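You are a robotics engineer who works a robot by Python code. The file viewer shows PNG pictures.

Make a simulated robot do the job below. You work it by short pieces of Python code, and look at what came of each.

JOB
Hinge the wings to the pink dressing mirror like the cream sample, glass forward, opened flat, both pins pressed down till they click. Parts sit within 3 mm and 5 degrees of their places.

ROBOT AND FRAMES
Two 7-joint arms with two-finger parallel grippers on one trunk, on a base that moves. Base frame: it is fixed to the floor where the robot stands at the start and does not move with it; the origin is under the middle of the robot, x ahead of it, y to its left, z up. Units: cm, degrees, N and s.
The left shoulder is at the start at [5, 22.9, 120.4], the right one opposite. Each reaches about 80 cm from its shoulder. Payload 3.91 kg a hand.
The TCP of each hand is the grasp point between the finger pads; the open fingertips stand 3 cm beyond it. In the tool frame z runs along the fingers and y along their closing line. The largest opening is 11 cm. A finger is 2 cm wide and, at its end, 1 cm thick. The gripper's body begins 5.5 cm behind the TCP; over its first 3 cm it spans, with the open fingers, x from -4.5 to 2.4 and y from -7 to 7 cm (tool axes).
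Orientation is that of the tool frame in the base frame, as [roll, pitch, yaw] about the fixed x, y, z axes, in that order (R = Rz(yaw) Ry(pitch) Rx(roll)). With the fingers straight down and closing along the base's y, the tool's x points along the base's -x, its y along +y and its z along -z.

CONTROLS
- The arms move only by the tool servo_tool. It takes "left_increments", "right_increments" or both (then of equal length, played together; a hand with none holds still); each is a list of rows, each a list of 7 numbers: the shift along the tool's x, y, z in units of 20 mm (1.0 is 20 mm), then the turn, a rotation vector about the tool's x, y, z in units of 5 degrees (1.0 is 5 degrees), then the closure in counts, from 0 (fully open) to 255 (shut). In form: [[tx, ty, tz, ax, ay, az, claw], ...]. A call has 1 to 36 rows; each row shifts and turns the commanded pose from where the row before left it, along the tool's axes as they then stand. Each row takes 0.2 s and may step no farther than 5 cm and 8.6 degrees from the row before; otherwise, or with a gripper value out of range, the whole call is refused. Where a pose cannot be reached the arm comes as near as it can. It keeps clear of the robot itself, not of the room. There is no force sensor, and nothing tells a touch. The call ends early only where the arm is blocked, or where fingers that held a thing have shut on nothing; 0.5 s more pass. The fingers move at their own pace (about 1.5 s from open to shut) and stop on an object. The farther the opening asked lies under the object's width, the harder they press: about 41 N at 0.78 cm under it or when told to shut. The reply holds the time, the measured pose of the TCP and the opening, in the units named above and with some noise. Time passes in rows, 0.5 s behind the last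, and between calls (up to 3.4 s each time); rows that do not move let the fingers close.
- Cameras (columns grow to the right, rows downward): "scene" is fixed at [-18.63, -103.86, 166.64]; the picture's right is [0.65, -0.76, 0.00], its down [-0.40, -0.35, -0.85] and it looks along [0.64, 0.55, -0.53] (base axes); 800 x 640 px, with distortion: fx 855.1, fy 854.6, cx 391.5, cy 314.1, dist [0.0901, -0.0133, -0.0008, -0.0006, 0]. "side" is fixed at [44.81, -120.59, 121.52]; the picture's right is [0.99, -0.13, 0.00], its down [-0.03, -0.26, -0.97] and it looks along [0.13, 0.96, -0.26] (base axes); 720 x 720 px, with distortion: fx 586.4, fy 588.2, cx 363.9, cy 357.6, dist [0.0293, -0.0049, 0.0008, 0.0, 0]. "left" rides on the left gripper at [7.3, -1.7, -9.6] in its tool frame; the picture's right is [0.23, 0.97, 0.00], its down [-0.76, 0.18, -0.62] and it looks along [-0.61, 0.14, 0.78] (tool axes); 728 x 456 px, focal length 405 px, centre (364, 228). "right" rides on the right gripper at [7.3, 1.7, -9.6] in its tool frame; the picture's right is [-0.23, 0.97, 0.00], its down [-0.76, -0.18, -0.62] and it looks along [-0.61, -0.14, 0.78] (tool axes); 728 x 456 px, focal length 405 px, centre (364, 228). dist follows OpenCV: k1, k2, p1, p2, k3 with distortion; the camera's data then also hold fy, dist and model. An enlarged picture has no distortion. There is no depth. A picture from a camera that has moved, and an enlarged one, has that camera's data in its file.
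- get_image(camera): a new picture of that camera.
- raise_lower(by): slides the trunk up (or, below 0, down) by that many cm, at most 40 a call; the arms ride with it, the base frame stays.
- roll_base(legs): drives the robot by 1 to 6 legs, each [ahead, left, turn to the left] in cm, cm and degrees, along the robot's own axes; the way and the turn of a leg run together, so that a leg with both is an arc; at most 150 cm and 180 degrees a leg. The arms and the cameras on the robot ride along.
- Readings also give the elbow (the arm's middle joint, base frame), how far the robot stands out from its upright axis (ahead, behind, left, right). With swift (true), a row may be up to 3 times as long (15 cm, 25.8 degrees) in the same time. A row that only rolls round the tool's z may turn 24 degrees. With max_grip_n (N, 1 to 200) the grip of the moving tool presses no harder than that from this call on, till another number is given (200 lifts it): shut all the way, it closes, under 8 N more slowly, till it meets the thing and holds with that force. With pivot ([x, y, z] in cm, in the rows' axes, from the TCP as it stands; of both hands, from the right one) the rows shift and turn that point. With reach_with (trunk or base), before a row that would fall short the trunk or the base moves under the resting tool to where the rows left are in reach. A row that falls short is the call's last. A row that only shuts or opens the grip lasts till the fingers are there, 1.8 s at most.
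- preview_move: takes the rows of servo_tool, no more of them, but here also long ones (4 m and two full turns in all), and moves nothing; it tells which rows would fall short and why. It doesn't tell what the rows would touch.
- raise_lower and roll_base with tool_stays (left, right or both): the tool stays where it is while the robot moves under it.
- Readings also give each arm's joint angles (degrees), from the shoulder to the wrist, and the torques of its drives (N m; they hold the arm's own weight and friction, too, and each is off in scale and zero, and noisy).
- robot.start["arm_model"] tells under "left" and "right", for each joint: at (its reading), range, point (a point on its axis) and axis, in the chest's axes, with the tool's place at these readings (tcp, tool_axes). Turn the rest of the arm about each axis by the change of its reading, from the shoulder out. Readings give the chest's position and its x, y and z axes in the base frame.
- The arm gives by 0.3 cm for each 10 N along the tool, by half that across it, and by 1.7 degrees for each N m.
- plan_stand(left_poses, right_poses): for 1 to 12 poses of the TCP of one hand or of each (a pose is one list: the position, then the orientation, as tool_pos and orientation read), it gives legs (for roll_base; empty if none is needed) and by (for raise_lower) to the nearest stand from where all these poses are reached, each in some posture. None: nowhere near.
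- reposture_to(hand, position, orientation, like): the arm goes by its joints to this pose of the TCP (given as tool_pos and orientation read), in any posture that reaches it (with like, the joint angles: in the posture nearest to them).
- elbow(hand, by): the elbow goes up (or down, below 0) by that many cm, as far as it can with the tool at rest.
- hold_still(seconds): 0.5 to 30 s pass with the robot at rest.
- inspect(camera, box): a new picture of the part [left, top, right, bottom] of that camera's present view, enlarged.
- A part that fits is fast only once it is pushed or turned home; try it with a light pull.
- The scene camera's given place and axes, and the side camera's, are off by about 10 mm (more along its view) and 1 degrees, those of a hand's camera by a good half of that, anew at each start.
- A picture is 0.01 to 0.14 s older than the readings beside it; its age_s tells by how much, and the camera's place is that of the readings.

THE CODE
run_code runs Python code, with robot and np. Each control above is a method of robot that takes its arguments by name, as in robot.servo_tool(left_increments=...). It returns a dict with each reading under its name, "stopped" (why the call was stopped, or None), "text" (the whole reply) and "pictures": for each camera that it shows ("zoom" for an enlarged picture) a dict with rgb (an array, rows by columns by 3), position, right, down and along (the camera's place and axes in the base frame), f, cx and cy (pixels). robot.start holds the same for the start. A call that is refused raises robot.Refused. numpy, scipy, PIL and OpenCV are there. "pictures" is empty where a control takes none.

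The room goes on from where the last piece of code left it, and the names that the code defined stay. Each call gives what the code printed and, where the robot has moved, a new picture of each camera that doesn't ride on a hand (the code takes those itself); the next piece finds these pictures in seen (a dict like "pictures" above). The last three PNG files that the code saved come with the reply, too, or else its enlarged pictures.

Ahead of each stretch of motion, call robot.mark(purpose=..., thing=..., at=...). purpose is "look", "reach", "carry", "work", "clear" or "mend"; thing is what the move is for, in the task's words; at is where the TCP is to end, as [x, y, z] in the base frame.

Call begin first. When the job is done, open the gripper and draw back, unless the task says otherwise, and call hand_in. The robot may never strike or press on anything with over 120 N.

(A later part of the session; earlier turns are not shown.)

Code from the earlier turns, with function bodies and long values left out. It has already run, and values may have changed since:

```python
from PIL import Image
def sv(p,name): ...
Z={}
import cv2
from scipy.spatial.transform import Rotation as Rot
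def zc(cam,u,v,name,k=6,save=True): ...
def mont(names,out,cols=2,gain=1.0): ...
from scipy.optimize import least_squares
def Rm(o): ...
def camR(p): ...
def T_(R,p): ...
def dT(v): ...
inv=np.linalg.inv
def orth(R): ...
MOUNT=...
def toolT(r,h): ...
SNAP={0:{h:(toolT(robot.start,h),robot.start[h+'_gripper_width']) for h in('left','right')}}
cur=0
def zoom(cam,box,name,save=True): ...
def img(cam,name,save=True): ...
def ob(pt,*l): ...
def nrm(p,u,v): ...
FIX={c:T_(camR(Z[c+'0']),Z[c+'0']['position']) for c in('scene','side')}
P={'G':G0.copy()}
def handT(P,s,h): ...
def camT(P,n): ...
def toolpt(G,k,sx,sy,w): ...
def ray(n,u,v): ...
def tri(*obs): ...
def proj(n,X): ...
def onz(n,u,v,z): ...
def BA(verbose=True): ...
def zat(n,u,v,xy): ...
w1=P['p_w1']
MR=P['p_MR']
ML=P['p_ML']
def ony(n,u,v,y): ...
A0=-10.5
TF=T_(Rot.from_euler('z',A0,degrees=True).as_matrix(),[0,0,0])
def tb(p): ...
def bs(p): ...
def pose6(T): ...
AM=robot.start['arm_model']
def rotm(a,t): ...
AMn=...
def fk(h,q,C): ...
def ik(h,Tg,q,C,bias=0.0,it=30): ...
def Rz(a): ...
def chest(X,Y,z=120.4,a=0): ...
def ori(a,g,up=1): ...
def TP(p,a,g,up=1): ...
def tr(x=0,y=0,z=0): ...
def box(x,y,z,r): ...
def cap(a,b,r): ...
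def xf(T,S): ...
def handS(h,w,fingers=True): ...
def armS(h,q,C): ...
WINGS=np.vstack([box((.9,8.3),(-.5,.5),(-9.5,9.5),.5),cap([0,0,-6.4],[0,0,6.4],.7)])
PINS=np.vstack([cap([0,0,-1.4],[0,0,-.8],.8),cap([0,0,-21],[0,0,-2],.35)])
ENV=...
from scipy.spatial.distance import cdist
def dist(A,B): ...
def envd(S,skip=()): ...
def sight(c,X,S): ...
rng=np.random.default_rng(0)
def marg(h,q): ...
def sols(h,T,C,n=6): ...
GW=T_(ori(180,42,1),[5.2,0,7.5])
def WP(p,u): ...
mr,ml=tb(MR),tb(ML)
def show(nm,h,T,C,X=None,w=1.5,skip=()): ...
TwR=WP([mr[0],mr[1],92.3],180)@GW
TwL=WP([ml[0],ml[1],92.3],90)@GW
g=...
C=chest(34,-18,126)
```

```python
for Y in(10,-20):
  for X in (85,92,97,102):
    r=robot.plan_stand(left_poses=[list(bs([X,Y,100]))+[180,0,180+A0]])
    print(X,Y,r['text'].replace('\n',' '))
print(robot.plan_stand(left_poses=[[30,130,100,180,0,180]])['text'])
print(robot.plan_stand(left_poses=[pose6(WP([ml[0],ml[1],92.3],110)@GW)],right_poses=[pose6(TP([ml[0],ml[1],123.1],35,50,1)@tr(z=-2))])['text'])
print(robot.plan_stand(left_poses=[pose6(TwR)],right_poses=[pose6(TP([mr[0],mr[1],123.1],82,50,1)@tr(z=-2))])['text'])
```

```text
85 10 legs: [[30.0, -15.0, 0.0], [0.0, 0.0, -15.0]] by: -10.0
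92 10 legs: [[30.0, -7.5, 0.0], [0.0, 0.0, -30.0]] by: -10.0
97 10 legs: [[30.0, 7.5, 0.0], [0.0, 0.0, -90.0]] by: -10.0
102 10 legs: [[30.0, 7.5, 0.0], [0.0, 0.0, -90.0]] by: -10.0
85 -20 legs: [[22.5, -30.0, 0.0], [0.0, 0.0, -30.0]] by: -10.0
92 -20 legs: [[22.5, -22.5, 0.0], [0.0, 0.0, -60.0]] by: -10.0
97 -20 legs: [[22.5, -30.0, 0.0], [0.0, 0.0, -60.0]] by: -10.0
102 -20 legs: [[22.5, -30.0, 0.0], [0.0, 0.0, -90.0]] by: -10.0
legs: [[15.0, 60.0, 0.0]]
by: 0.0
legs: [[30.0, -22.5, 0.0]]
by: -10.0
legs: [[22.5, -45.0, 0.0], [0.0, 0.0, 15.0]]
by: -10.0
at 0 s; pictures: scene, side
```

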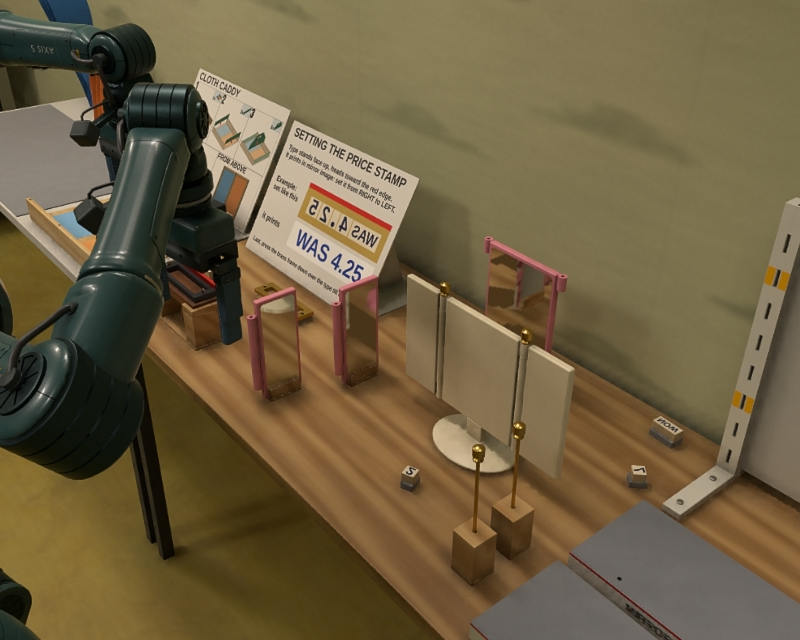

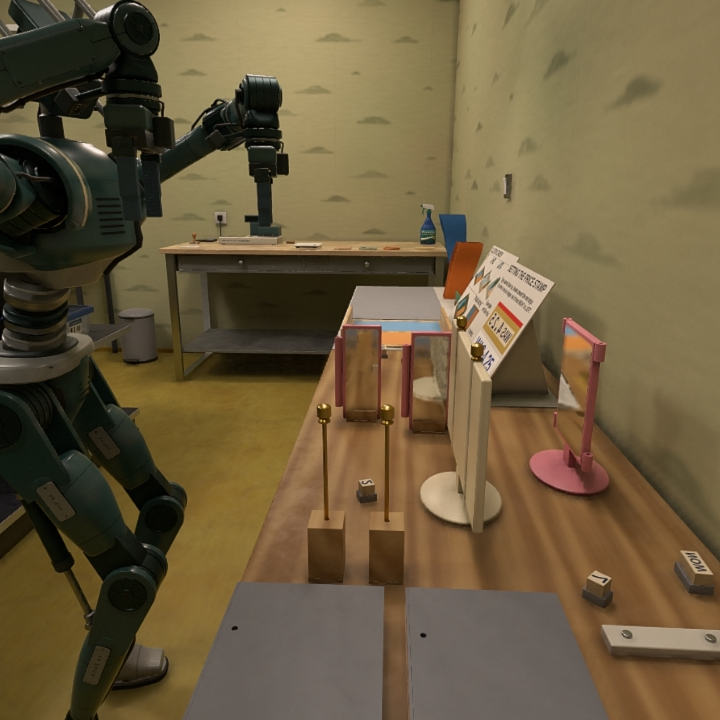

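```python
from scipy.ndimage import map_coordinates,gaussian_filter
def projN(n,X):
    T=inv(camT(P,n));q=X@T[:3,:3].T+T[:3,3];p=Z[n];return q[:,:2]/q[:,2:]*p['f']+[p['cx'],p['cy']]
def cylc(n,a,b,r,parts,N=14):
    # a: bottom centre, b: top centre; curves L,R sides, tf top far rim, tn top near rim, bn bottom near rim
    o=camT(P,n)[:3,3];a=np.array(a,float);b=np.array(b,float);ax=(b-a)/np.linalg.norm(b-a);v=(a+b)/2-o;v-=ax*(v@ax);v/=np.linalg.norm(v);s=np.cross(v,ax);out=[]
    th=np.radians(np.linspace(-55,55,9))[:,None]
    for p in parts:
        lo,hi=.12,.88
        if isinstance(p,tuple):p,lo,hi=p
        t=np.linspace(lo,hi,N)[:,None]
        if p=='L':out.append(a+(b-a)*t-r*s)
        if p=='R':out.append(a+(b-a)*t+r*s)
        if p=='tf':out.append(b+r*(np.cos(th)*v+np.sin(th)*s))
        if p=='tn':out.append(b+r*(-np.cos(th)*v+np.sin(th)*s))
        if p=='bn':out.append(a+r*(-np.cos(th)*v+np.sin(th)*s))
    return out
def efit(model,x0,names,rngs=(6,3,2),prior=None,draw=None):
    x=np.array(x0,float);IM={n:gaussian_filter(np.asarray(Z[n]['rgb']).astype(float),(.8,.8,0)) for n in names}
    for R in rngs:
        D=[]
        for n in names:
            pts=[];nr=[]
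            for c in model(x,n):
                u=projN(n,c);t=np.gradient(u,axis=0);t/=np.linalg.norm(t,axis=1)[:,None];pts.append(u);nr.append(t[:,::-1]*[1,-1])
            u=np.vstack(pts);nr=np.vstack(nr);s=np.arange(-R-.5,R+.51,.25);q=u[:,None]+s[None,:,None]*nr[:,None]
            pr=np.stack([map_coordinates(IM[n][...,c],[q[...,1],q[...,0]],order=3,prefilter=False,mode='nearest') for c in range(3)],-1)
            g=np.linalg.norm(pr[:,4:]-pr[:,:-4],axis=-1);k=g.argmax(1);H,W=IM[n].shape[:2]
            ok=(k>0)&(k<g.shape[1]-1)&(g.max(1)>3)&(u[:,0]>3)&(u[:,0]<W-4)&(u[:,1]>3)&(u[:,1]<H-4)
            D.append((n,u+s[2:-2][k][:,None]*nr,nr,ok))
        def res(y):
            r=np.concatenate([(((projN(n,np.vstack(model(y,n)))-t)*nr).sum(1))[ok] for n,t,nr,ok in D])
            return r if prior is None else np.r_[r,(y-x0)/prior*.5]
        so=least_squares(res,x,loss='soft_l1',f_scale=.4);x=so.x
    print('n',len(so.fun),'med',np.median(abs(so.fun)).round(2),'x',x.round(3))
    if draw:over(model,x,names,draw)
    return x
def over(model,x,names,out,S=640):
    tiles=[]
    for n in names:
        u=projN(n,np.vstack(model(x,n)));c=(u.min(0)+u.max(0))/2;k=min(5,S/((u.max(0)-u.min(0)).max()+50))
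        M=np.array([[k,0,S/2-k*c[0]],[0,k,S/2-k*c[1]]]);im=cv2.warpAffine(np.asarray(Z[n]['rgb']).astype(np.uint8),M,(S,S),flags=cv2.INTER_CUBIC)
        im=np.clip(im*1.4,0,255).astype(np.uint8)
        for p in u*k+M[:,2]:cv2.circle(im,(int(round(p[0])),int(round(p[1]))),1,(0,255,255),-1)
        tiles.append(im)
    Image.fromarray(np.hstack(tiles)).save(out+'.png')
def mR(x,n):
    if n=='sM2':return cylc(n,[x[0],x[1],x[5]],[x[0],x[1],x[6]],x[4],['L','R','tn','bn'])
    return cylc(n,[x[0],x[1],x[2]],[x[0],x[1],x[3]],x[4],['R','tn','bn']+(['tf'] if n=='cM' else ['L']))
xR=efit(mR,[MR[0],MR[1],99.33,101.81,.7,82.75,85.27],['cM','sM','sM2'],draw='o1')
def mL(x,n):return cylc(n,[x[0],x[1],xR[2]],[x[0],x[1],x[2]],xR[4],['L','tf'])
xL=efit(mL,[ML[0],ML[1],101.81],['cM','sM'],rngs=(3,2))
zc('scene',275,348,'cW1',k=5,save=False)
def mW(x,n):return cylc(n,x[:3],x[3:6],x[6],['L','tn','bn']+(['tf'] if n!='sW' else []))
xW=efit(mW,[w1[0],w1[1],80.88,w1[0],w1[1],94.9,.7],['cW1','sW'],draw='o2')
```

```text
n 131 med 0.03 x [ 87.123 -47.236  99.353 101.82    0.698  82.804  85.272]
n 46 med 0.03 x [ 90.197 -30.874 101.795]
n 71 med 0.2 x [ 53.851 -11.407  80.941  53.873 -11.361  94.918   0.7  ]
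at 0 s; pictures: o1.png, o2.png
```

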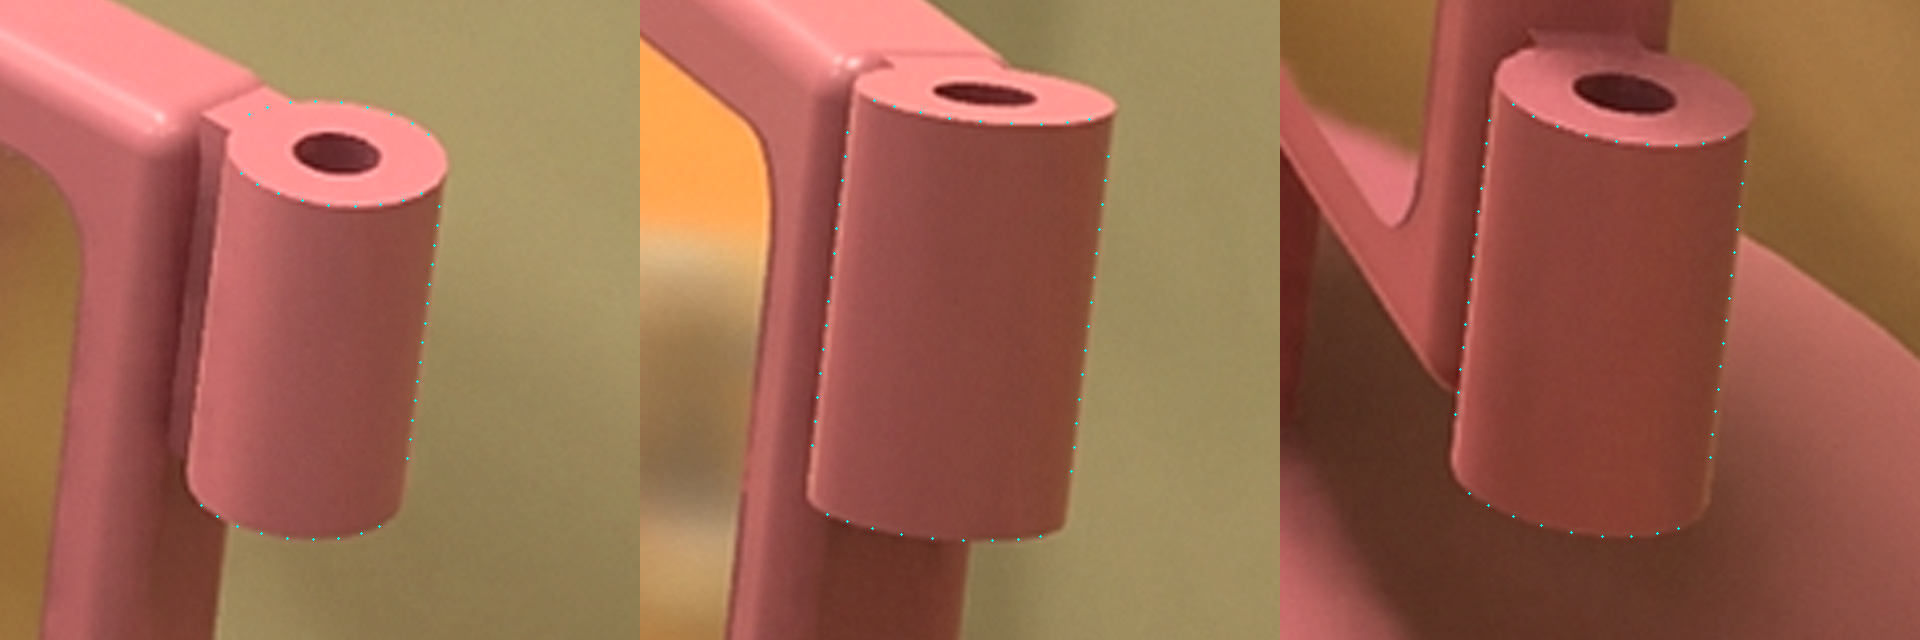

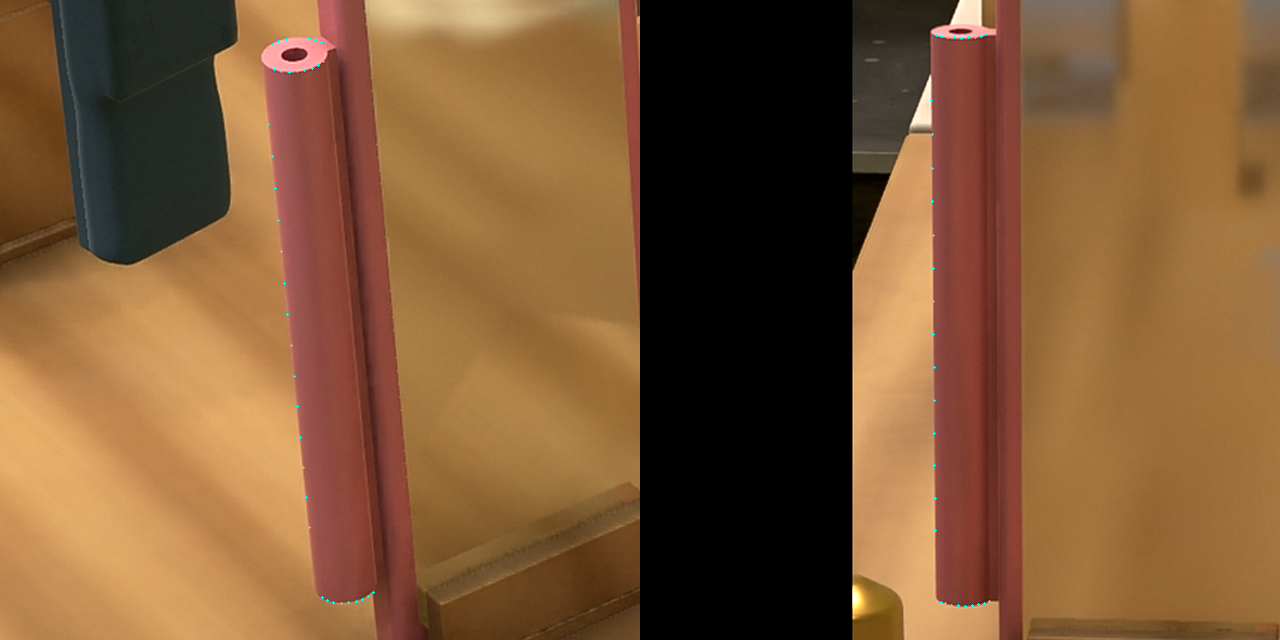

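```python
LAST=robot.start
def note(r,quiet=False):
    global cur,LAST,C
    cur+=1;LAST=r
    SNAP[cur]={h:(toolT(r,h),r[h+'_gripper_width']) for h in('left','right')}
    C=T_(orth(np.array(r['chest axes']).T),r['chest position'])
    if r['stopped']:print('STOPPED',r['stopped'])
    if not quiet:
        print('t',r['time'],'chest',tb(C[:3,3]).round(2),r['robot x, y, heading'])
        for h in('left','right'):
            T=inv(TF)@SNAP[cur][h][0];z=T[:3,2]
            print(h,T[:3,3].round(2),'a,g',np.degrees([np.arctan2(z[1],z[0]),np.arcsin(-z[2])]).round(1),'w',r[h+'_gripper_width'],'q',r[h+'_joint angles'],'elb',tb(r[h+'_elbow']).round(0),'tq',r[h+'_joint torques'])
    return r
goal=bs([33.5,-19,0])
endL=TF@tr(33.5,-19,5.5)@np.append(robot.start['left_tool_pos'],1)
robot.mark(purpose='reach',thing='wings and pins',at=[float(x) for x in endL[:3]])
note(robot.raise_lower(by=5.5))
d=Rz(5.2+.1)@(goal-[-.1,-.05,0])
r=note(robot.roll_base(legs=[[float(d[0]),float(d[1]),-10.4]]))
print(r['text'])
```

```text
t 1.3 chest [  0.02   0.07 125.85] [-0.11, -0.06, -0.1]
left [ 41.8   -0.55 124.15] a,g [-79.4  89.9] w 11.0 q [119.3, -0.7, -94.5, 76.0, -60.4, 92.6, -103.6] elb [ 28.  26. 141.] tq [13.06, 3.71, 5.99, -2.28, 0.1, 0.26, 0.11]
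right [ 32.67 -32.12 126.48] a,g [-79.5  89.9] w 10.99 q [25.5, 101.3, 11.5, 123.5, -58.6, 113.6, -141.2] elb [ 14. -52. 132.] tq [3.12, 6.5, 5.0, -2.51, 0.06, 0.01, -0.03]
STOPPED stopped in leg 1: the robot was blocked (the scanner: something stands in the base's way); the commanded pose is now the measured one
t 8.1 chest [ 31.84 -18.13 125.79] [28.27, -23.67, -9.9]
left [ 72.78 -25.76 124.13] a,g [ 0.9 89.9] w 11.0 q [119.4, -0.7, -94.4, 76.0, -60.4, 92.6, -103.6] elb [ 64.   3. 141.] tq [12.46, 3.36, 5.79, -1.97, -0.01, 0.11, 0.14]
right [ 58.53 -55.46 126.41] a,g [-89.2  89.9] w 10.99 q [25.4, 101.4, 11.5, 123.5, -58.5, 113.6, -141.3] elb [ 37. -72. 132.] tq [3.7, 6.14, 4.61, -2.3, -0.04, 0.09, 0.02]
time: 8.1
left_tool_pos: [66.87, -38.59, 124.13]
left_orientation: [180.0, 0.1, 170.4]
left_gripper_width: 11.0
left_joint angles: [119.4, -0.7, -94.4, 76.0, -60.4, 92.6, -103.6]
left_joint torques: [12.46, 3.36, 5.79, -1.97, -0.01, 0.11, 0.14]
left_elbow: [63.06, -8.89, 141.14]
right_tool_pos: [47.44, -65.2, 126.41]
right_orientation: [-179.9, 0.0, 170.3]
right_gripper_width: 10.99
right_joint angles: [25.4, 101.4, 11.5, 123.5, -58.5, 113.6, -141.3]
right_joint torques: [3.7, 6.14, 4.61, -2.3, -0.04, 0.09, 0.02]
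right_elbow: [23.0, -77.01, 132.27]
trunk travel left (down, up): [-47.8, 2.5]
robot x, y, heading: [28.27, -23.67, -9.9]
stands out: [45.4, 29.5, 29.5, 60.1]
chest position: [28.0, -23.63, 125.79]
chest axes: [[0.9856, -0.169, 0.0], [0.169, 0.9856, 0.0], [0.0, 0.0, 1.0]]
stopped in leg 1: the robot was blocked (the scanner: something stands in the base's way); the commanded pose is now the measured one
at 8 s; pictures: scene, side
```

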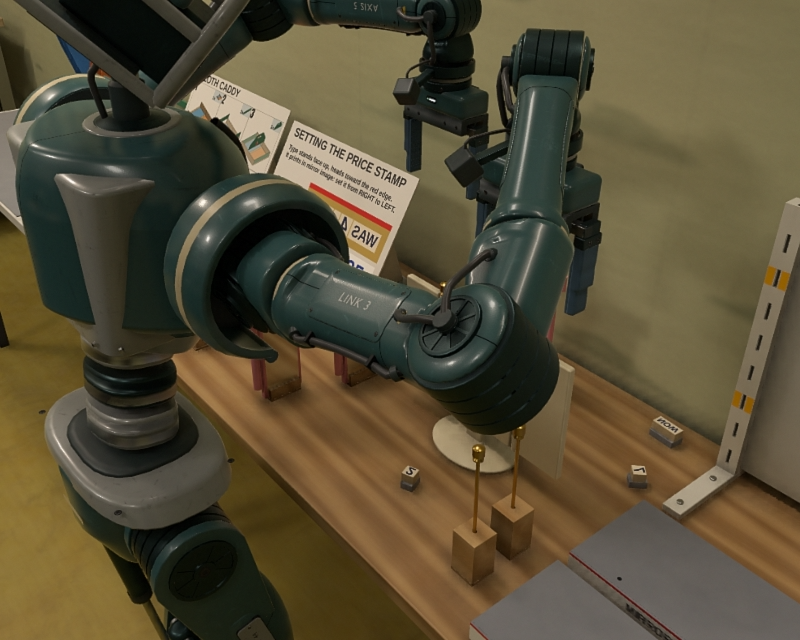

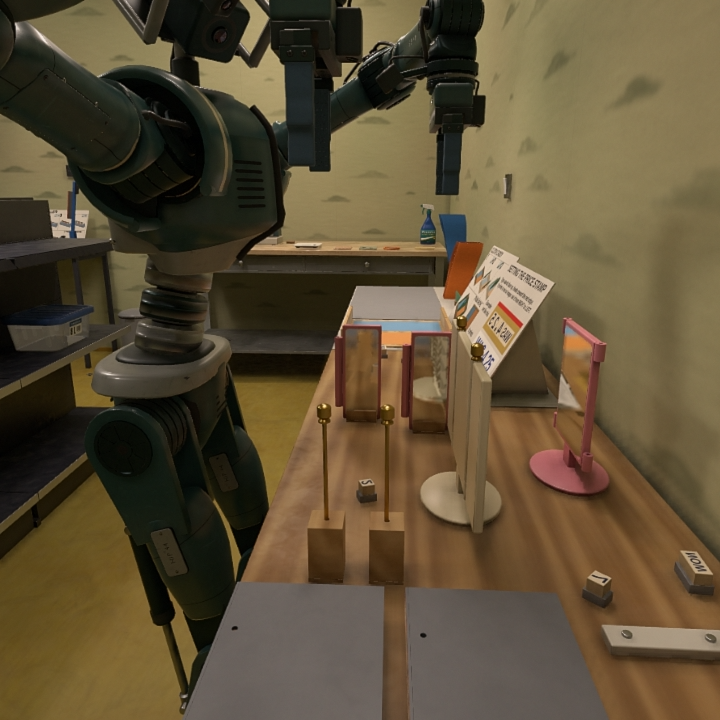

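```python
def zat3(cam,X,name,k=6,save=False):
    if cam in FIX:u,v=proj(cam+'0',X)
    else:
        q=(inv(handT(P,cur,cam)@MOUNT[cam]@dT(P['c_'+cam]))@np.append(X,1));u,v=q[:2]/q[2]*404.9+[364,228]
    return zc(cam,u,v,name,k,save)
def crops(items,out,S=400,k=3,gain=1.5,cols=4):
    tiles=[]
    for n,c in items:
        c=np.round(c);M=np.array([[k,0,S/2-k*c[0]],[0,k,S/2-k*c[1]]],float);im=cv2.warpAffine(np.asarray(Z[n]['rgb']).astype(np.uint8),M,(S,S),flags=cv2.INTER_CUBIC)
        im=np.clip(im.astype(float)*gain,0,255).astype(np.uint8);cv2.circle(im,(S//2,S//2),1,(0,255,255),-1)
        cv2.putText(im,f'{n} {int(c[0])},{int(c[1])} x{k}',(3,15),0,.5,(255,255,255),1);tiles.append(im)
    while len(tiles)%cols and len(tiles)>cols:tiles.append(np.zeros_like(tiles[0]))
    Image.fromarray(np.vstack([np.hstack(tiles[i:i+cols]) for i in range(0,len(tiles),cols)])).save(out+'.png')
def tp(h,k,sx,sy):return (handT(P,cur,h)@np.append(toolpt(P['G'],k,sx,sy,SNAP[cur][h][1]),1))[:3]
it=[]
for h in('left','right'):
    for c in('scene','side'):
        n=f'{c}{h}{cur}';zat3(c,tp(h,'fs',0,-1),n);it.append((n,proj(n,tp(h,'fs',1,-1))))
crops(it,'m',gain=2.5,k=2)
img('left','lA');img('right','rA')
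```

```text
at 8 s; pictures: m.png, lA.png, rA.png
```

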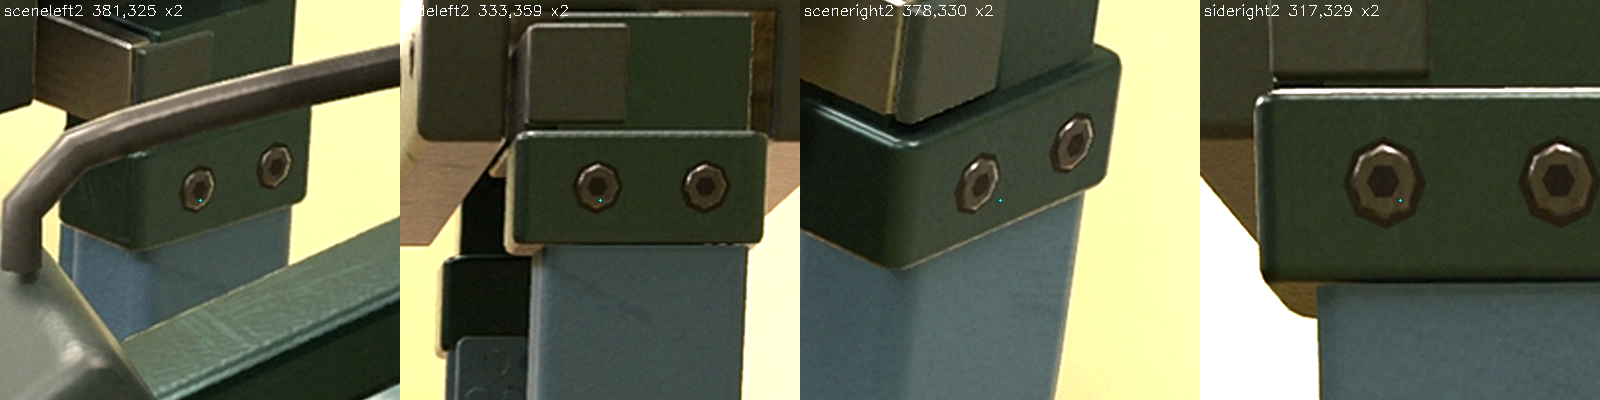

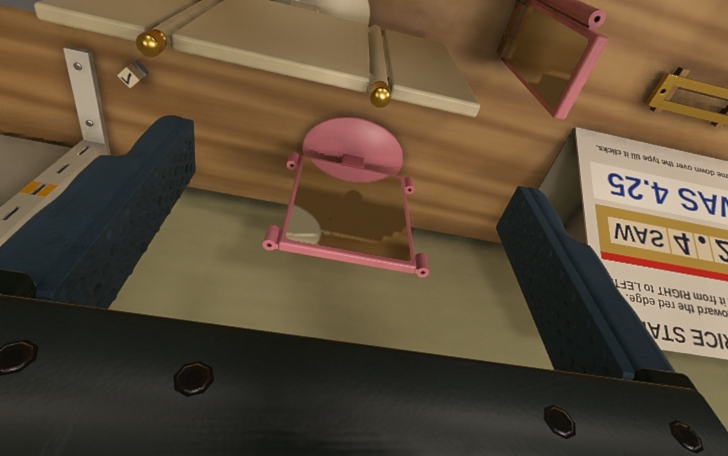

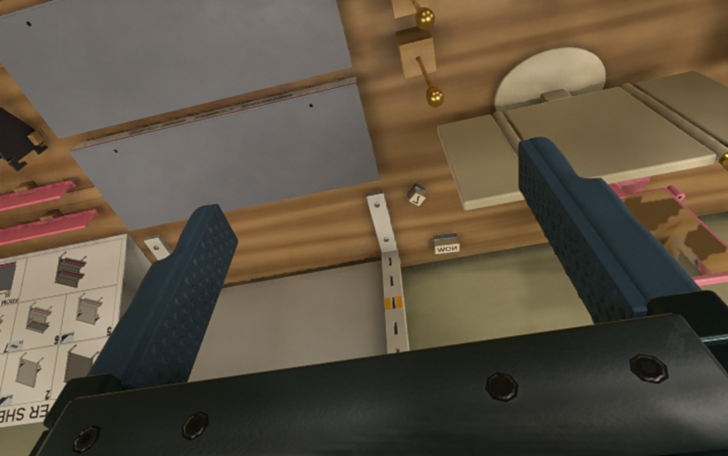

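```python
def cp(it,i,x,y,k=3,S=400,cols=4):
    n,c=it[i];c=np.round(c);return (n,c[0]+(x-(i%cols)*S-S/2)/k,c[1]+(y-(i//cols)*S-S/2)/k)
ob(('left','fs',1,-1),cp(it,0,199,189,2),cp(it,1,597,187,2));ob(('left','fs',-1,-1),cp(it,0,276,165,2),cp(it,1,706,187,2))
ob(('right','fs',1,-1),cp(it,2,980,185,2),cp(it,3,1384,181,2));ob(('right','fs',-1,-1),cp(it,2,1075,144,2),cp(it,3,1558,181,2))
it=[]
for c,pts in(('left',['MR','ML','MRl','MLl','w2','s1','s2','br2']),('right',['s1','s2','h2','MLl'])):
    for p in pts:
        n=f'{c}{p}{cur}';zat3(c,P['p_'+p],n);it.append((n,proj(n,P['p_'+p])))
crops(it,'m',gain=1.3)
```

```text
at 8 s; pictures: m.png
```

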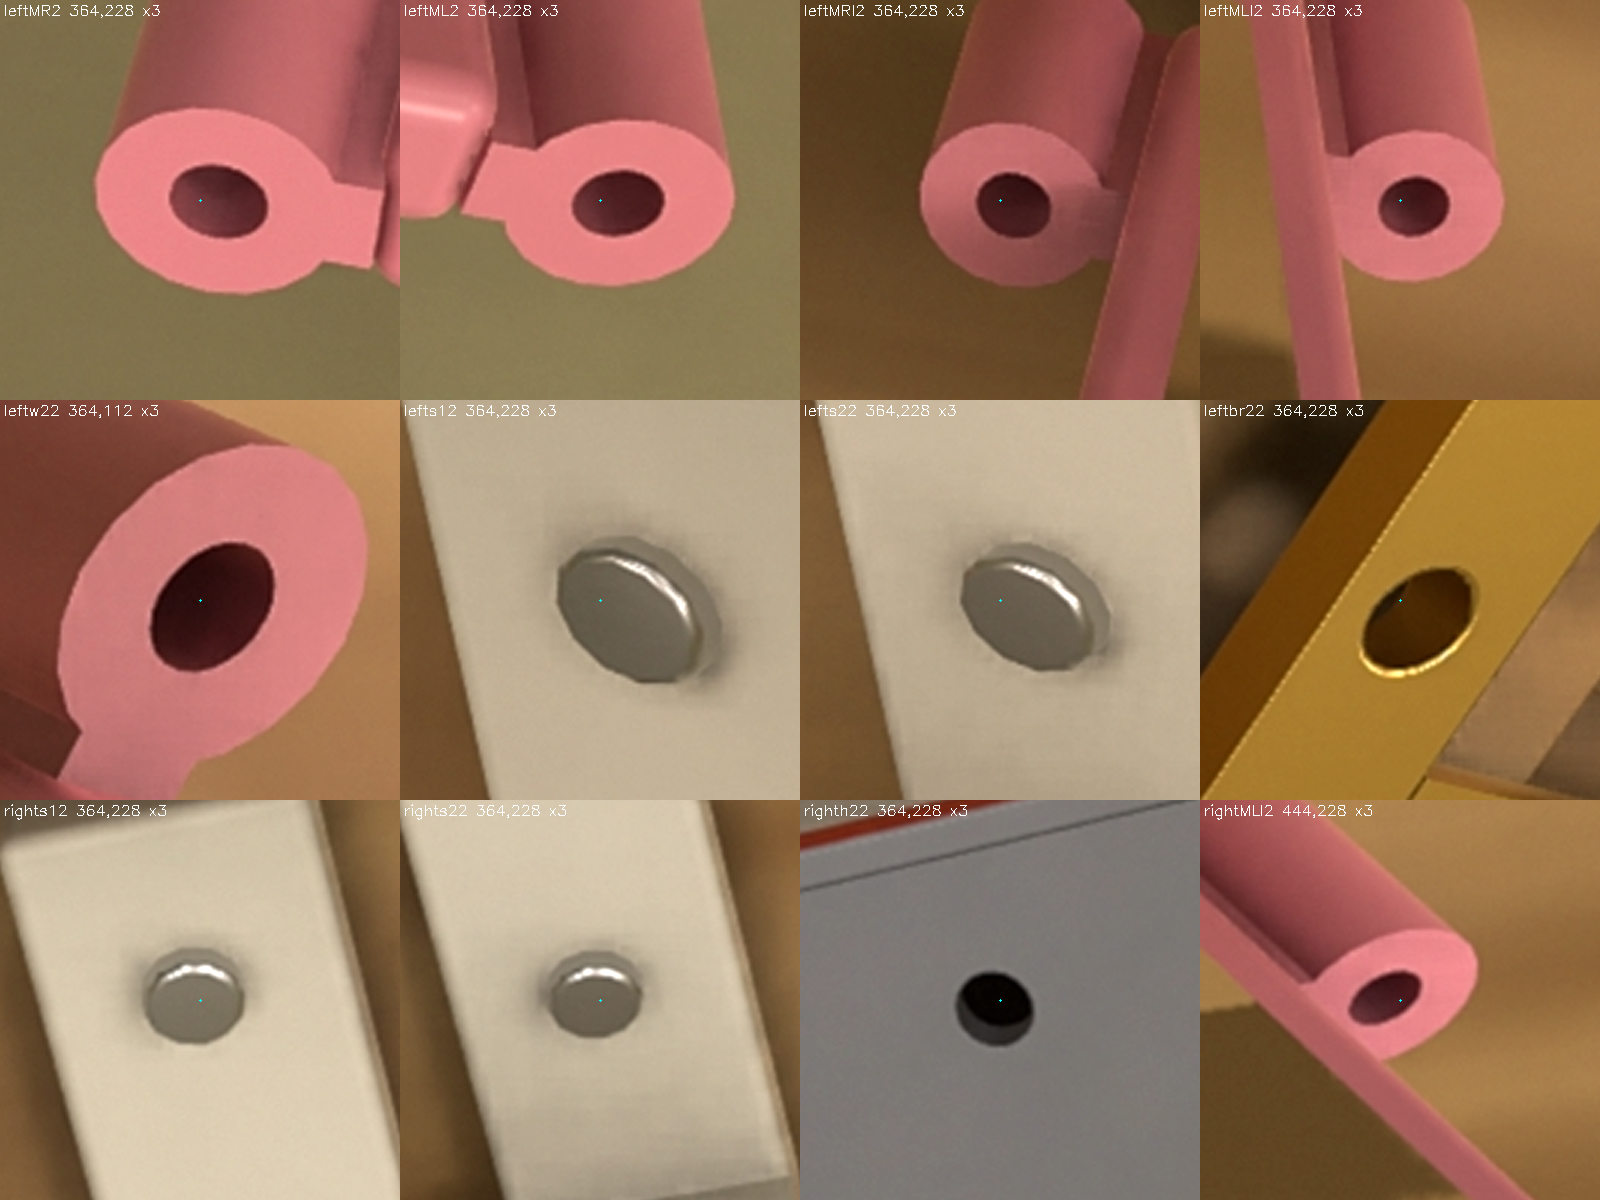

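```python
for i,(p,x,y) in enumerate([('MR',219,201),('ML',618,202),('MRl',1014,205),('MLl',1414,206),('w2',212,606),('s1',630,616),('s2',1029,614),('br2',1418,621),('s1',194,1003),('s2',595,1001),('h2',995,1009),('MLl',1385,997)]):ob(p,cp(it,i,x,y))
BA(verbose=['G','c_scene','c_side','c_left','c_right','p_MR','p_ML','p_MRl','p_w1','p_w2','s2left','s2right'])
w1=P['p_w1'];w2=P['p_w2'];MR=P['p_MR'];ML=P['p_ML']
def mP(x,n):
    top=x[:3];ax=np.array([x[3],x[4],1]);ax/=np.linalg.norm(ax)
    c=cylc(n,top-ax*13.5,top-ax*2.5,x[5],['L','R'])
    return c+cylc(n,top-ax*1.4,top-ax*.5,x[6],['L','R'],N=5)
t1=tri(('cP',286,259),('sP',168,230));t2=tri(('cP',530,123),('sP',549,237));print(t1,t2)
xp1=efit(mP,[*t1[0],0,.022,.25,.8],['e','f'],prior=np.array([1,1,.001,1,1,1,1]),draw='o1')
xp2=efit(mP,[*t2[0],0,.022,.25,.8],['e','f'],prior=np.array([1,1,.001,1,1,1,1]))
print('head profile',[zat('sP',169,v,xp1)[2] for v in(229,251,304,332,340)])
print('w1 top',tb(tri(('cW',26,267),('sW',106,120),('l2',564,59))[0]),tb(tri(('cW',254,186),('sW',338,123),('l2',502,236))[0]),tb(w1),tb(w2))
print('thick',np.linalg.norm(onz('l2',485,228,97.3)-onz('l2',521,236,97.3)),'wall',tb(onz('lA',450,232,78.1)))
```

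```text
cost 74.08134685179942 dof 156
G [ 0.96  2.95  0.09  0.55  1.63 -4.93  2.34  2.52  4.58 -6.48] [0.01 0.07 0.02 0.01 0.04 0.07 0.02 0.02 0.02 0.07]
c_scene [ 0.66  0.29 -0.06  0.69 -0.41 -0.48] [0.11 0.12 0.15 0.05 0.06 0.05]
c_side [ 0.53  0.27 -0.37 -0.46 -0.52 -0.36] [0.09 0.11 0.12 0.05 0.05 0.06]
c_left [ 0.23 -0.16  0.28  0.42 -0.34  0.39] [0.01 0.05 0.07 0.08 0.06 0.06]
c_right [-0.16 -0.7  -0.74  0.27  0.3   0.26] [0.02 0.05 0.07 0.08 0.06 0.06]
p_w2 [ 65.84 -18.42  94.84] [0.06 0.05 0.09]
p_ML [ 90.26 -30.84 101.73] [0.08 0.06 0.09]
p_MRl [ 87.19 -47.24  85.18] [0.08 0.06 0.11]
p_MR [ 87.19 -47.24 101.73] [0.08 0.06 0.09]
p_w1 [ 53.89 -11.29  94.84] [0.05 0.06 0.09]
s2left [-0.03 -0.03 -0.04  0.07  0.06  0.03] [0.04 0.04 0.04 0.05 0.05 0.06]
s2right [ 0.04  0.05 -0.03 -0.01 -0.    0.03] [0.04 0.05 0.04 0.05 0.05 0.06]
(array([ 48.485, -59.809,  99.148]), [0.054, 0.054]) (array([ 55.393, -60.986,  99.135]), [0.031, 0.031])
n 83 med 0.0 x [ 48.421 -59.867  99.148  -0.006   0.011   0.245   0.792]
n 83 med 0.25 x [ 55.331 -61.04   99.135  -0.004   0.012   0.241   0.79 ]
head profile [np.float64(99.14), np.float64(98.71), np.float64(97.67), np.float64(97.11), np.float64(96.96)]
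w1 top [55.99803088 -1.29688589 97.311     ] [63.32381597 -1.09447826 97.233     ] [55.04682787 -1.28127746 94.84354805] [68.09941354 -6.11556233 94.84329529]
thick 1.1634861408714758 wall [105.29893419  -2.39082803  78.1       ]
at 8 s; pictures: o1.png
```

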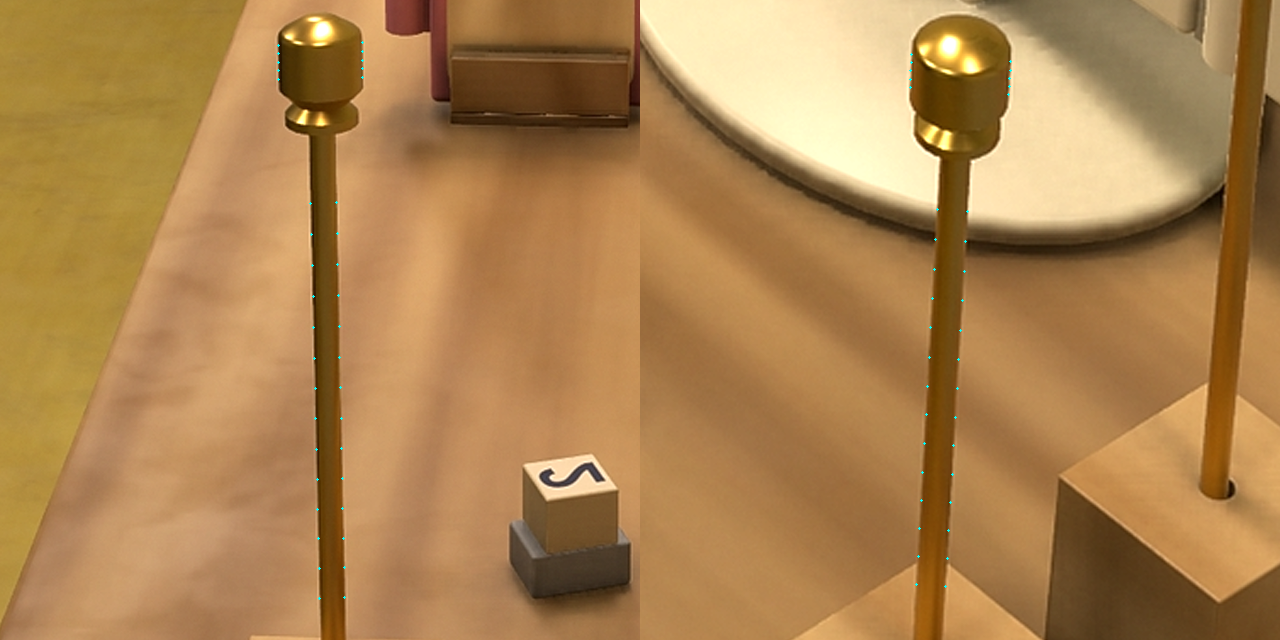

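```python
from scipy.ndimage import gaussian_filter1d
HS=('left','right')
CMD={h:handT(P,cur,h) for h in HS};GR={h:11.0 for h in HS}
HELD={h:None for h in HS}
def rv(R):return np.degrees(Rot.from_matrix(R).as_rotvec())
def lerp(A,B,t):return T_(A[:3,:3]@Rot.from_rotvec(np.radians(rv(A[:3,:3].T@B[:3,:3]))*t).as_matrix(),A[:3,3]*(1-t)+B[:3,3]*t)
def cost(A,B,v,w):return max(np.linalg.norm(A[:3,3]-B[:3,3])/v,np.linalg.norm(rv(A[:3,:3].T@B[:3,:3]))/w,1e-6)
def dense(Ts,v,w,blend):
    out=[Ts[0]]
    for i in range(1,len(Ts)-1):
        A,B,D=Ts[i-1:i+2];a=lerp(B,A,min(.5,blend/cost(A,B,4,8)));b=lerp(B,D,min(.5,blend/cost(B,D,4,8)))
        out+=[lerp(lerp(a,B,t),lerp(B,b,t),t) for t in np.linspace(0,1,9)]
    out.append(Ts[-1]);s=np.r_[0,np.cumsum([cost(a,b,v,w) for a,b in zip(out,out[1:])])];return out,s
def plan(left=None,right=None,v=3.5,w=7.5,blend=.8,n=None,gl=None,gr=None,gwin=(0,.8)):
    D={h:dense([CMD[h]]+list(p),v,w,blend) for h,p in zip(HS,(left,right)) if p is not None}
    L=max(s[-1] for _,s in D.values())
    prof=lambda n:np.minimum(1,np.minimum(np.arange(1,n+1),np.arange(n,0,-1))/2.5)
    if n is None:
        n=1
        while prof(n).sum()<L:n+=1
    f=np.cumsum(prof(n))/prof(n).sum();out={}
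    for h,(Ts,s) in D.items():
        g=dict(left=gl,right=gr)[h];g=GR[h] if g is None else g;l=[]
        for k,x in enumerate(f*s[-1]):
            i=min(np.searchsorted(s,x),len(s)-1);u=np.clip(((k+1)/n-gwin[0])/(gwin[1]-gwin[0]),0,1)
            l.append((lerp(Ts[i-1],Ts[i],(x-s[i-1])/(s[i]-s[i-1])),GR[h]+(g-GR[h])*u))
        out[h]=l
    return out
def rows(pl):
    kw={}
    for h,l in pl.items():
        A=CMD[h];R=[]
        for B,g in l:
            d=inv(A)@B;R.append([float(x) for x in[*(d[:3,3]/2),*(rv(d[:3,:3])/5),np.clip(255*(1-g/11),0,255)]]);A=B
        kw[h+'_increments']=R
    return kw
def torso():return xf(C,np.vstack([box((-12,17),(-15,15),(-18,8),7),box((-12,17),(-13,13),(12,40),7)]))
def check(pl,skip=(),every=4,preview=True):
    q={h:np.array(LAST[h+'_joint angles']) for h in HS};n=len(next(iter(pl.values())));worst={}
    for k in range(n):
        S={};line=f'{k}'
        for h in HS:
            T,g=pl[h][k] if h in pl else (CMD[h],GR[h])
            q[h],e=ik(h,T,q[h],C,bias=.05,it=14)
            hs=xf(T,handS(h,max(g,1)))
            if HELD[h] is not None:hs=np.vstack([hs,xf(T@HELD[h][0],HELD[h][1])])
            S[h]=np.vstack([armS(h,q[h],C),hs]);ed=envd(S[h],skip);td=dist(hs,torso())
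            for key,val in(((h,ed[0]),ed[1]),((h,'torso'),td),((h,'marg'),marg(h,q[h])),((h,'-ik'),-e)):
                if val<worst.get(key,(99,))[0]:worst[key]=(round(float(val),1),k)
            if h in pl:line+=f' {h} {q[h].round(0)} {ed}'
        d=dist(S['left'],S['right'])
        if d<worst.get('hh',(99,))[0]:worst['hh']=(round(d,1),k)
        if k%every==0 or k==n-1:print(line,'hh',round(d,1))
    print(n,'rows',worst)
    if preview and n<=36:print(robot.preview_move(**rows(pl))['text'])
def go(pl,quiet=False,**kw):
    n=len(next(iter(pl.values())));m=int(np.ceil(n/np.ceil(n/36)))
    for i in range(0,n,m):
        part={h:l[i:i+m] for h,l in pl.items()}
        r=robot.servo_tool(**rows(part),**kw);note(r,quiet or i+m<n)
        for h,l in part.items():CMD[h],GR[h]=l[-1]
        extra=[s for s in r['text'].split('\n') if s.split(':')[0] not in robot.start]
        if extra:print(extra)
        if r['stopped']:break
    for h in HS:
        M=SNAP[cur][h][0];print(h,'err',(TF[:3,:3].T@(M[:3,3]-CMD[h][:3,3])).round(2),(TF[:3,:3].T@rv(M[:3,:3]@CMD[h][:3,:3].T)).round(2))
    return r
def mark(p,t,T):robot.mark(purpose=p,thing=t,at=[round(float(x),1) for x in T[:3,3]])
def up(T,z,x=0,y=0):return T_(T[:3,:3],T[:3,3]+TF[:3,:3]@[x,y,z])
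# pin frame: origin at the head's top, z up the pin, x the hand's heading
GP=T_(ori(0,50,1),[-1.2,0,1.0])
def PF(top,a,tilt=(0,0)):
    return T_(Rot.from_rotvec([-tilt[1],tilt[0],0]).as_matrix()@TF[:3,:3]@Rz(a),top)
W1=WP([55.04,-1.3,87.86],1.5);gW1=W1@GW
gP1=PF(xp1[:3]+[.03,.03,0],85,xp1[3:5])@GP
pl=plan(left=[up(gW1,13,1,-2),up(gW1,6.5)],right=[up(gP1,10,0,-1),up(gP1,3.5)],gl=4.5,gr=4.5)
check(pl)
```

```text
0 left [ 119.    1.  -95.   78.  -60.   92. -103.] ('sample', 17.3) right [  28.  103.    7.  124.  -58.  112. -140.] ('p1', 23.8) hh 20.0
4 left [ 112.   13.  -97.   91.  -53.   92. -103.] ('sample', 13.5) right [  37.  107.  -16.  124.  -52.  100. -122.] ('p1', 20.0) hh 26.1
8 left [ 105.   26. -100.  101.  -48.   93. -107.] ('sample', 14.3) right [  42.  112.  -36.  124.  -47.   85. -106.] ('p1', 15.1) hh 31.1
12 left [  96.   38. -105.  106.  -46.   97. -114.] ('w1', 8.5) right [ 42. 116. -52. 126. -40.  68. -95.] ('p1', 10.3) hh 34.8
16 left [  86.   42. -106.  106.  -55.   95. -118.] ('w1', 2.8) right [ 37. 111. -66. 127. -44.  50. -93.] ('p1', 2.7) hh 34.8
17 rows {('left', 'sample'): (13.2, 5), ('left', 'torso'): (11.3, 12), ('left', 'marg'): (18.5, 13), ('left', '-ik'): (-0.0, 16), ('right', 'p1'): (2.7, 16), ('right', 'torso'): (18.7, 5), ('right', 'marg'): (3.4, 0), ('right', '-ik'): (-0.0, 16), 'hh': (20.0, 0), ('left', 'w1'): (2.8, 16)}
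every row is in reach
at 8 s; pictures: scene, side
```

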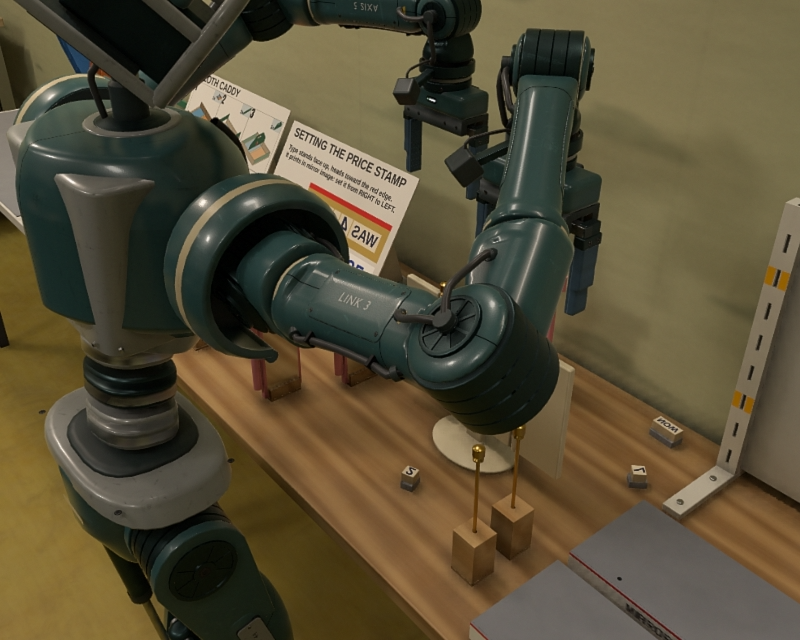

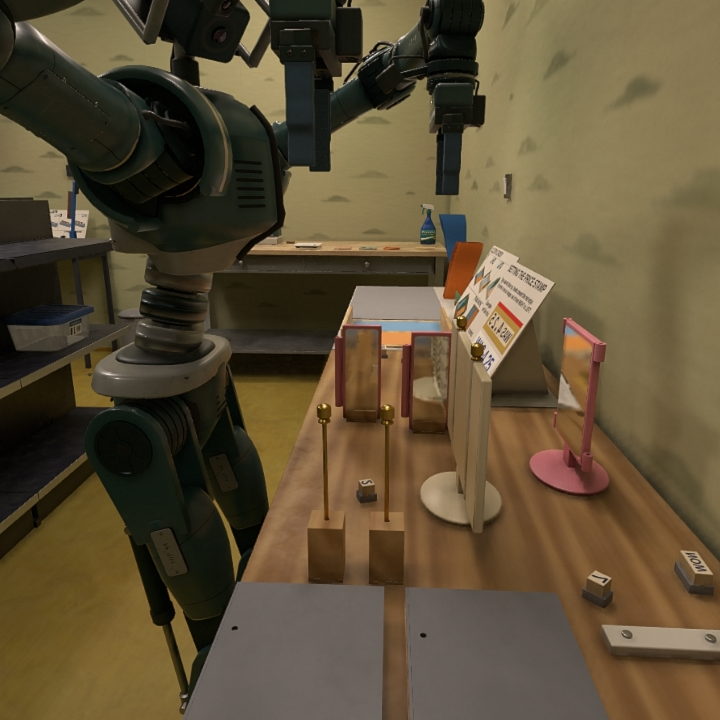

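```python
mark('reach','first wing and first pin',gW1)
r=go(pl)
img('left','lB');img('right','rB')
it=[]
for c,pts in(('left',['w1']),('right',['b1mm','b1pm','b2mm'])):
    for p in pts:
        n=f'{c}{p}{cur}';zat3(c,P['p_'+p],n,k=3);it.append((n,proj(n,P['p_'+p])))
for h in HS:
    for c in('scene','side'):
        n=f'{c}{h}{cur}';zat3(c,tp(h,'fs',0,-1),n);it.append((n,proj(n,tp(h,'fs',1,-1))))
crops(it,'m',gain=1.8,k=2)
```

```text
t 11.8 chest [ 31.87 -18.13 125.75] [28.27, -23.67, -9.9]
left [ 60.2   -1.29 101.92] a,g [-178.3   42.1] w 4.51 q [88.3, 41.4, -108.6, 106.4, -53.8, 93.4, -119.1] elb [ 61.  24. 124.] tq [11.42, 0.59, 5.84, 1.6, 0.61, 0.48, 0.13]
right [ 58.47 -51.27 103.53] a,g [84.7 50.4] w 4.52 q [29.6, 112.2, -60.2, 126.6, -40.5, 48.1, -96.0] elb [ 33. -70. 135.] tq [2.39, 6.63, 5.15, 0.51, 0.39, 0.09, 0.08]
["left joints allow a turn about the tool's z of: [60.0, -310.0]", "right joints allow a turn about the tool's z of: [330.0, -80.0]"]
left err [-0.03 -0.13  0.06] [-0.27 -0.11 -0.  ]
right err [ 0.04 -0.08 -0.13] [0.13 0.15 0.04]
at 12 s; pictures: scene, side, lB.png, rB.png, m.png
```

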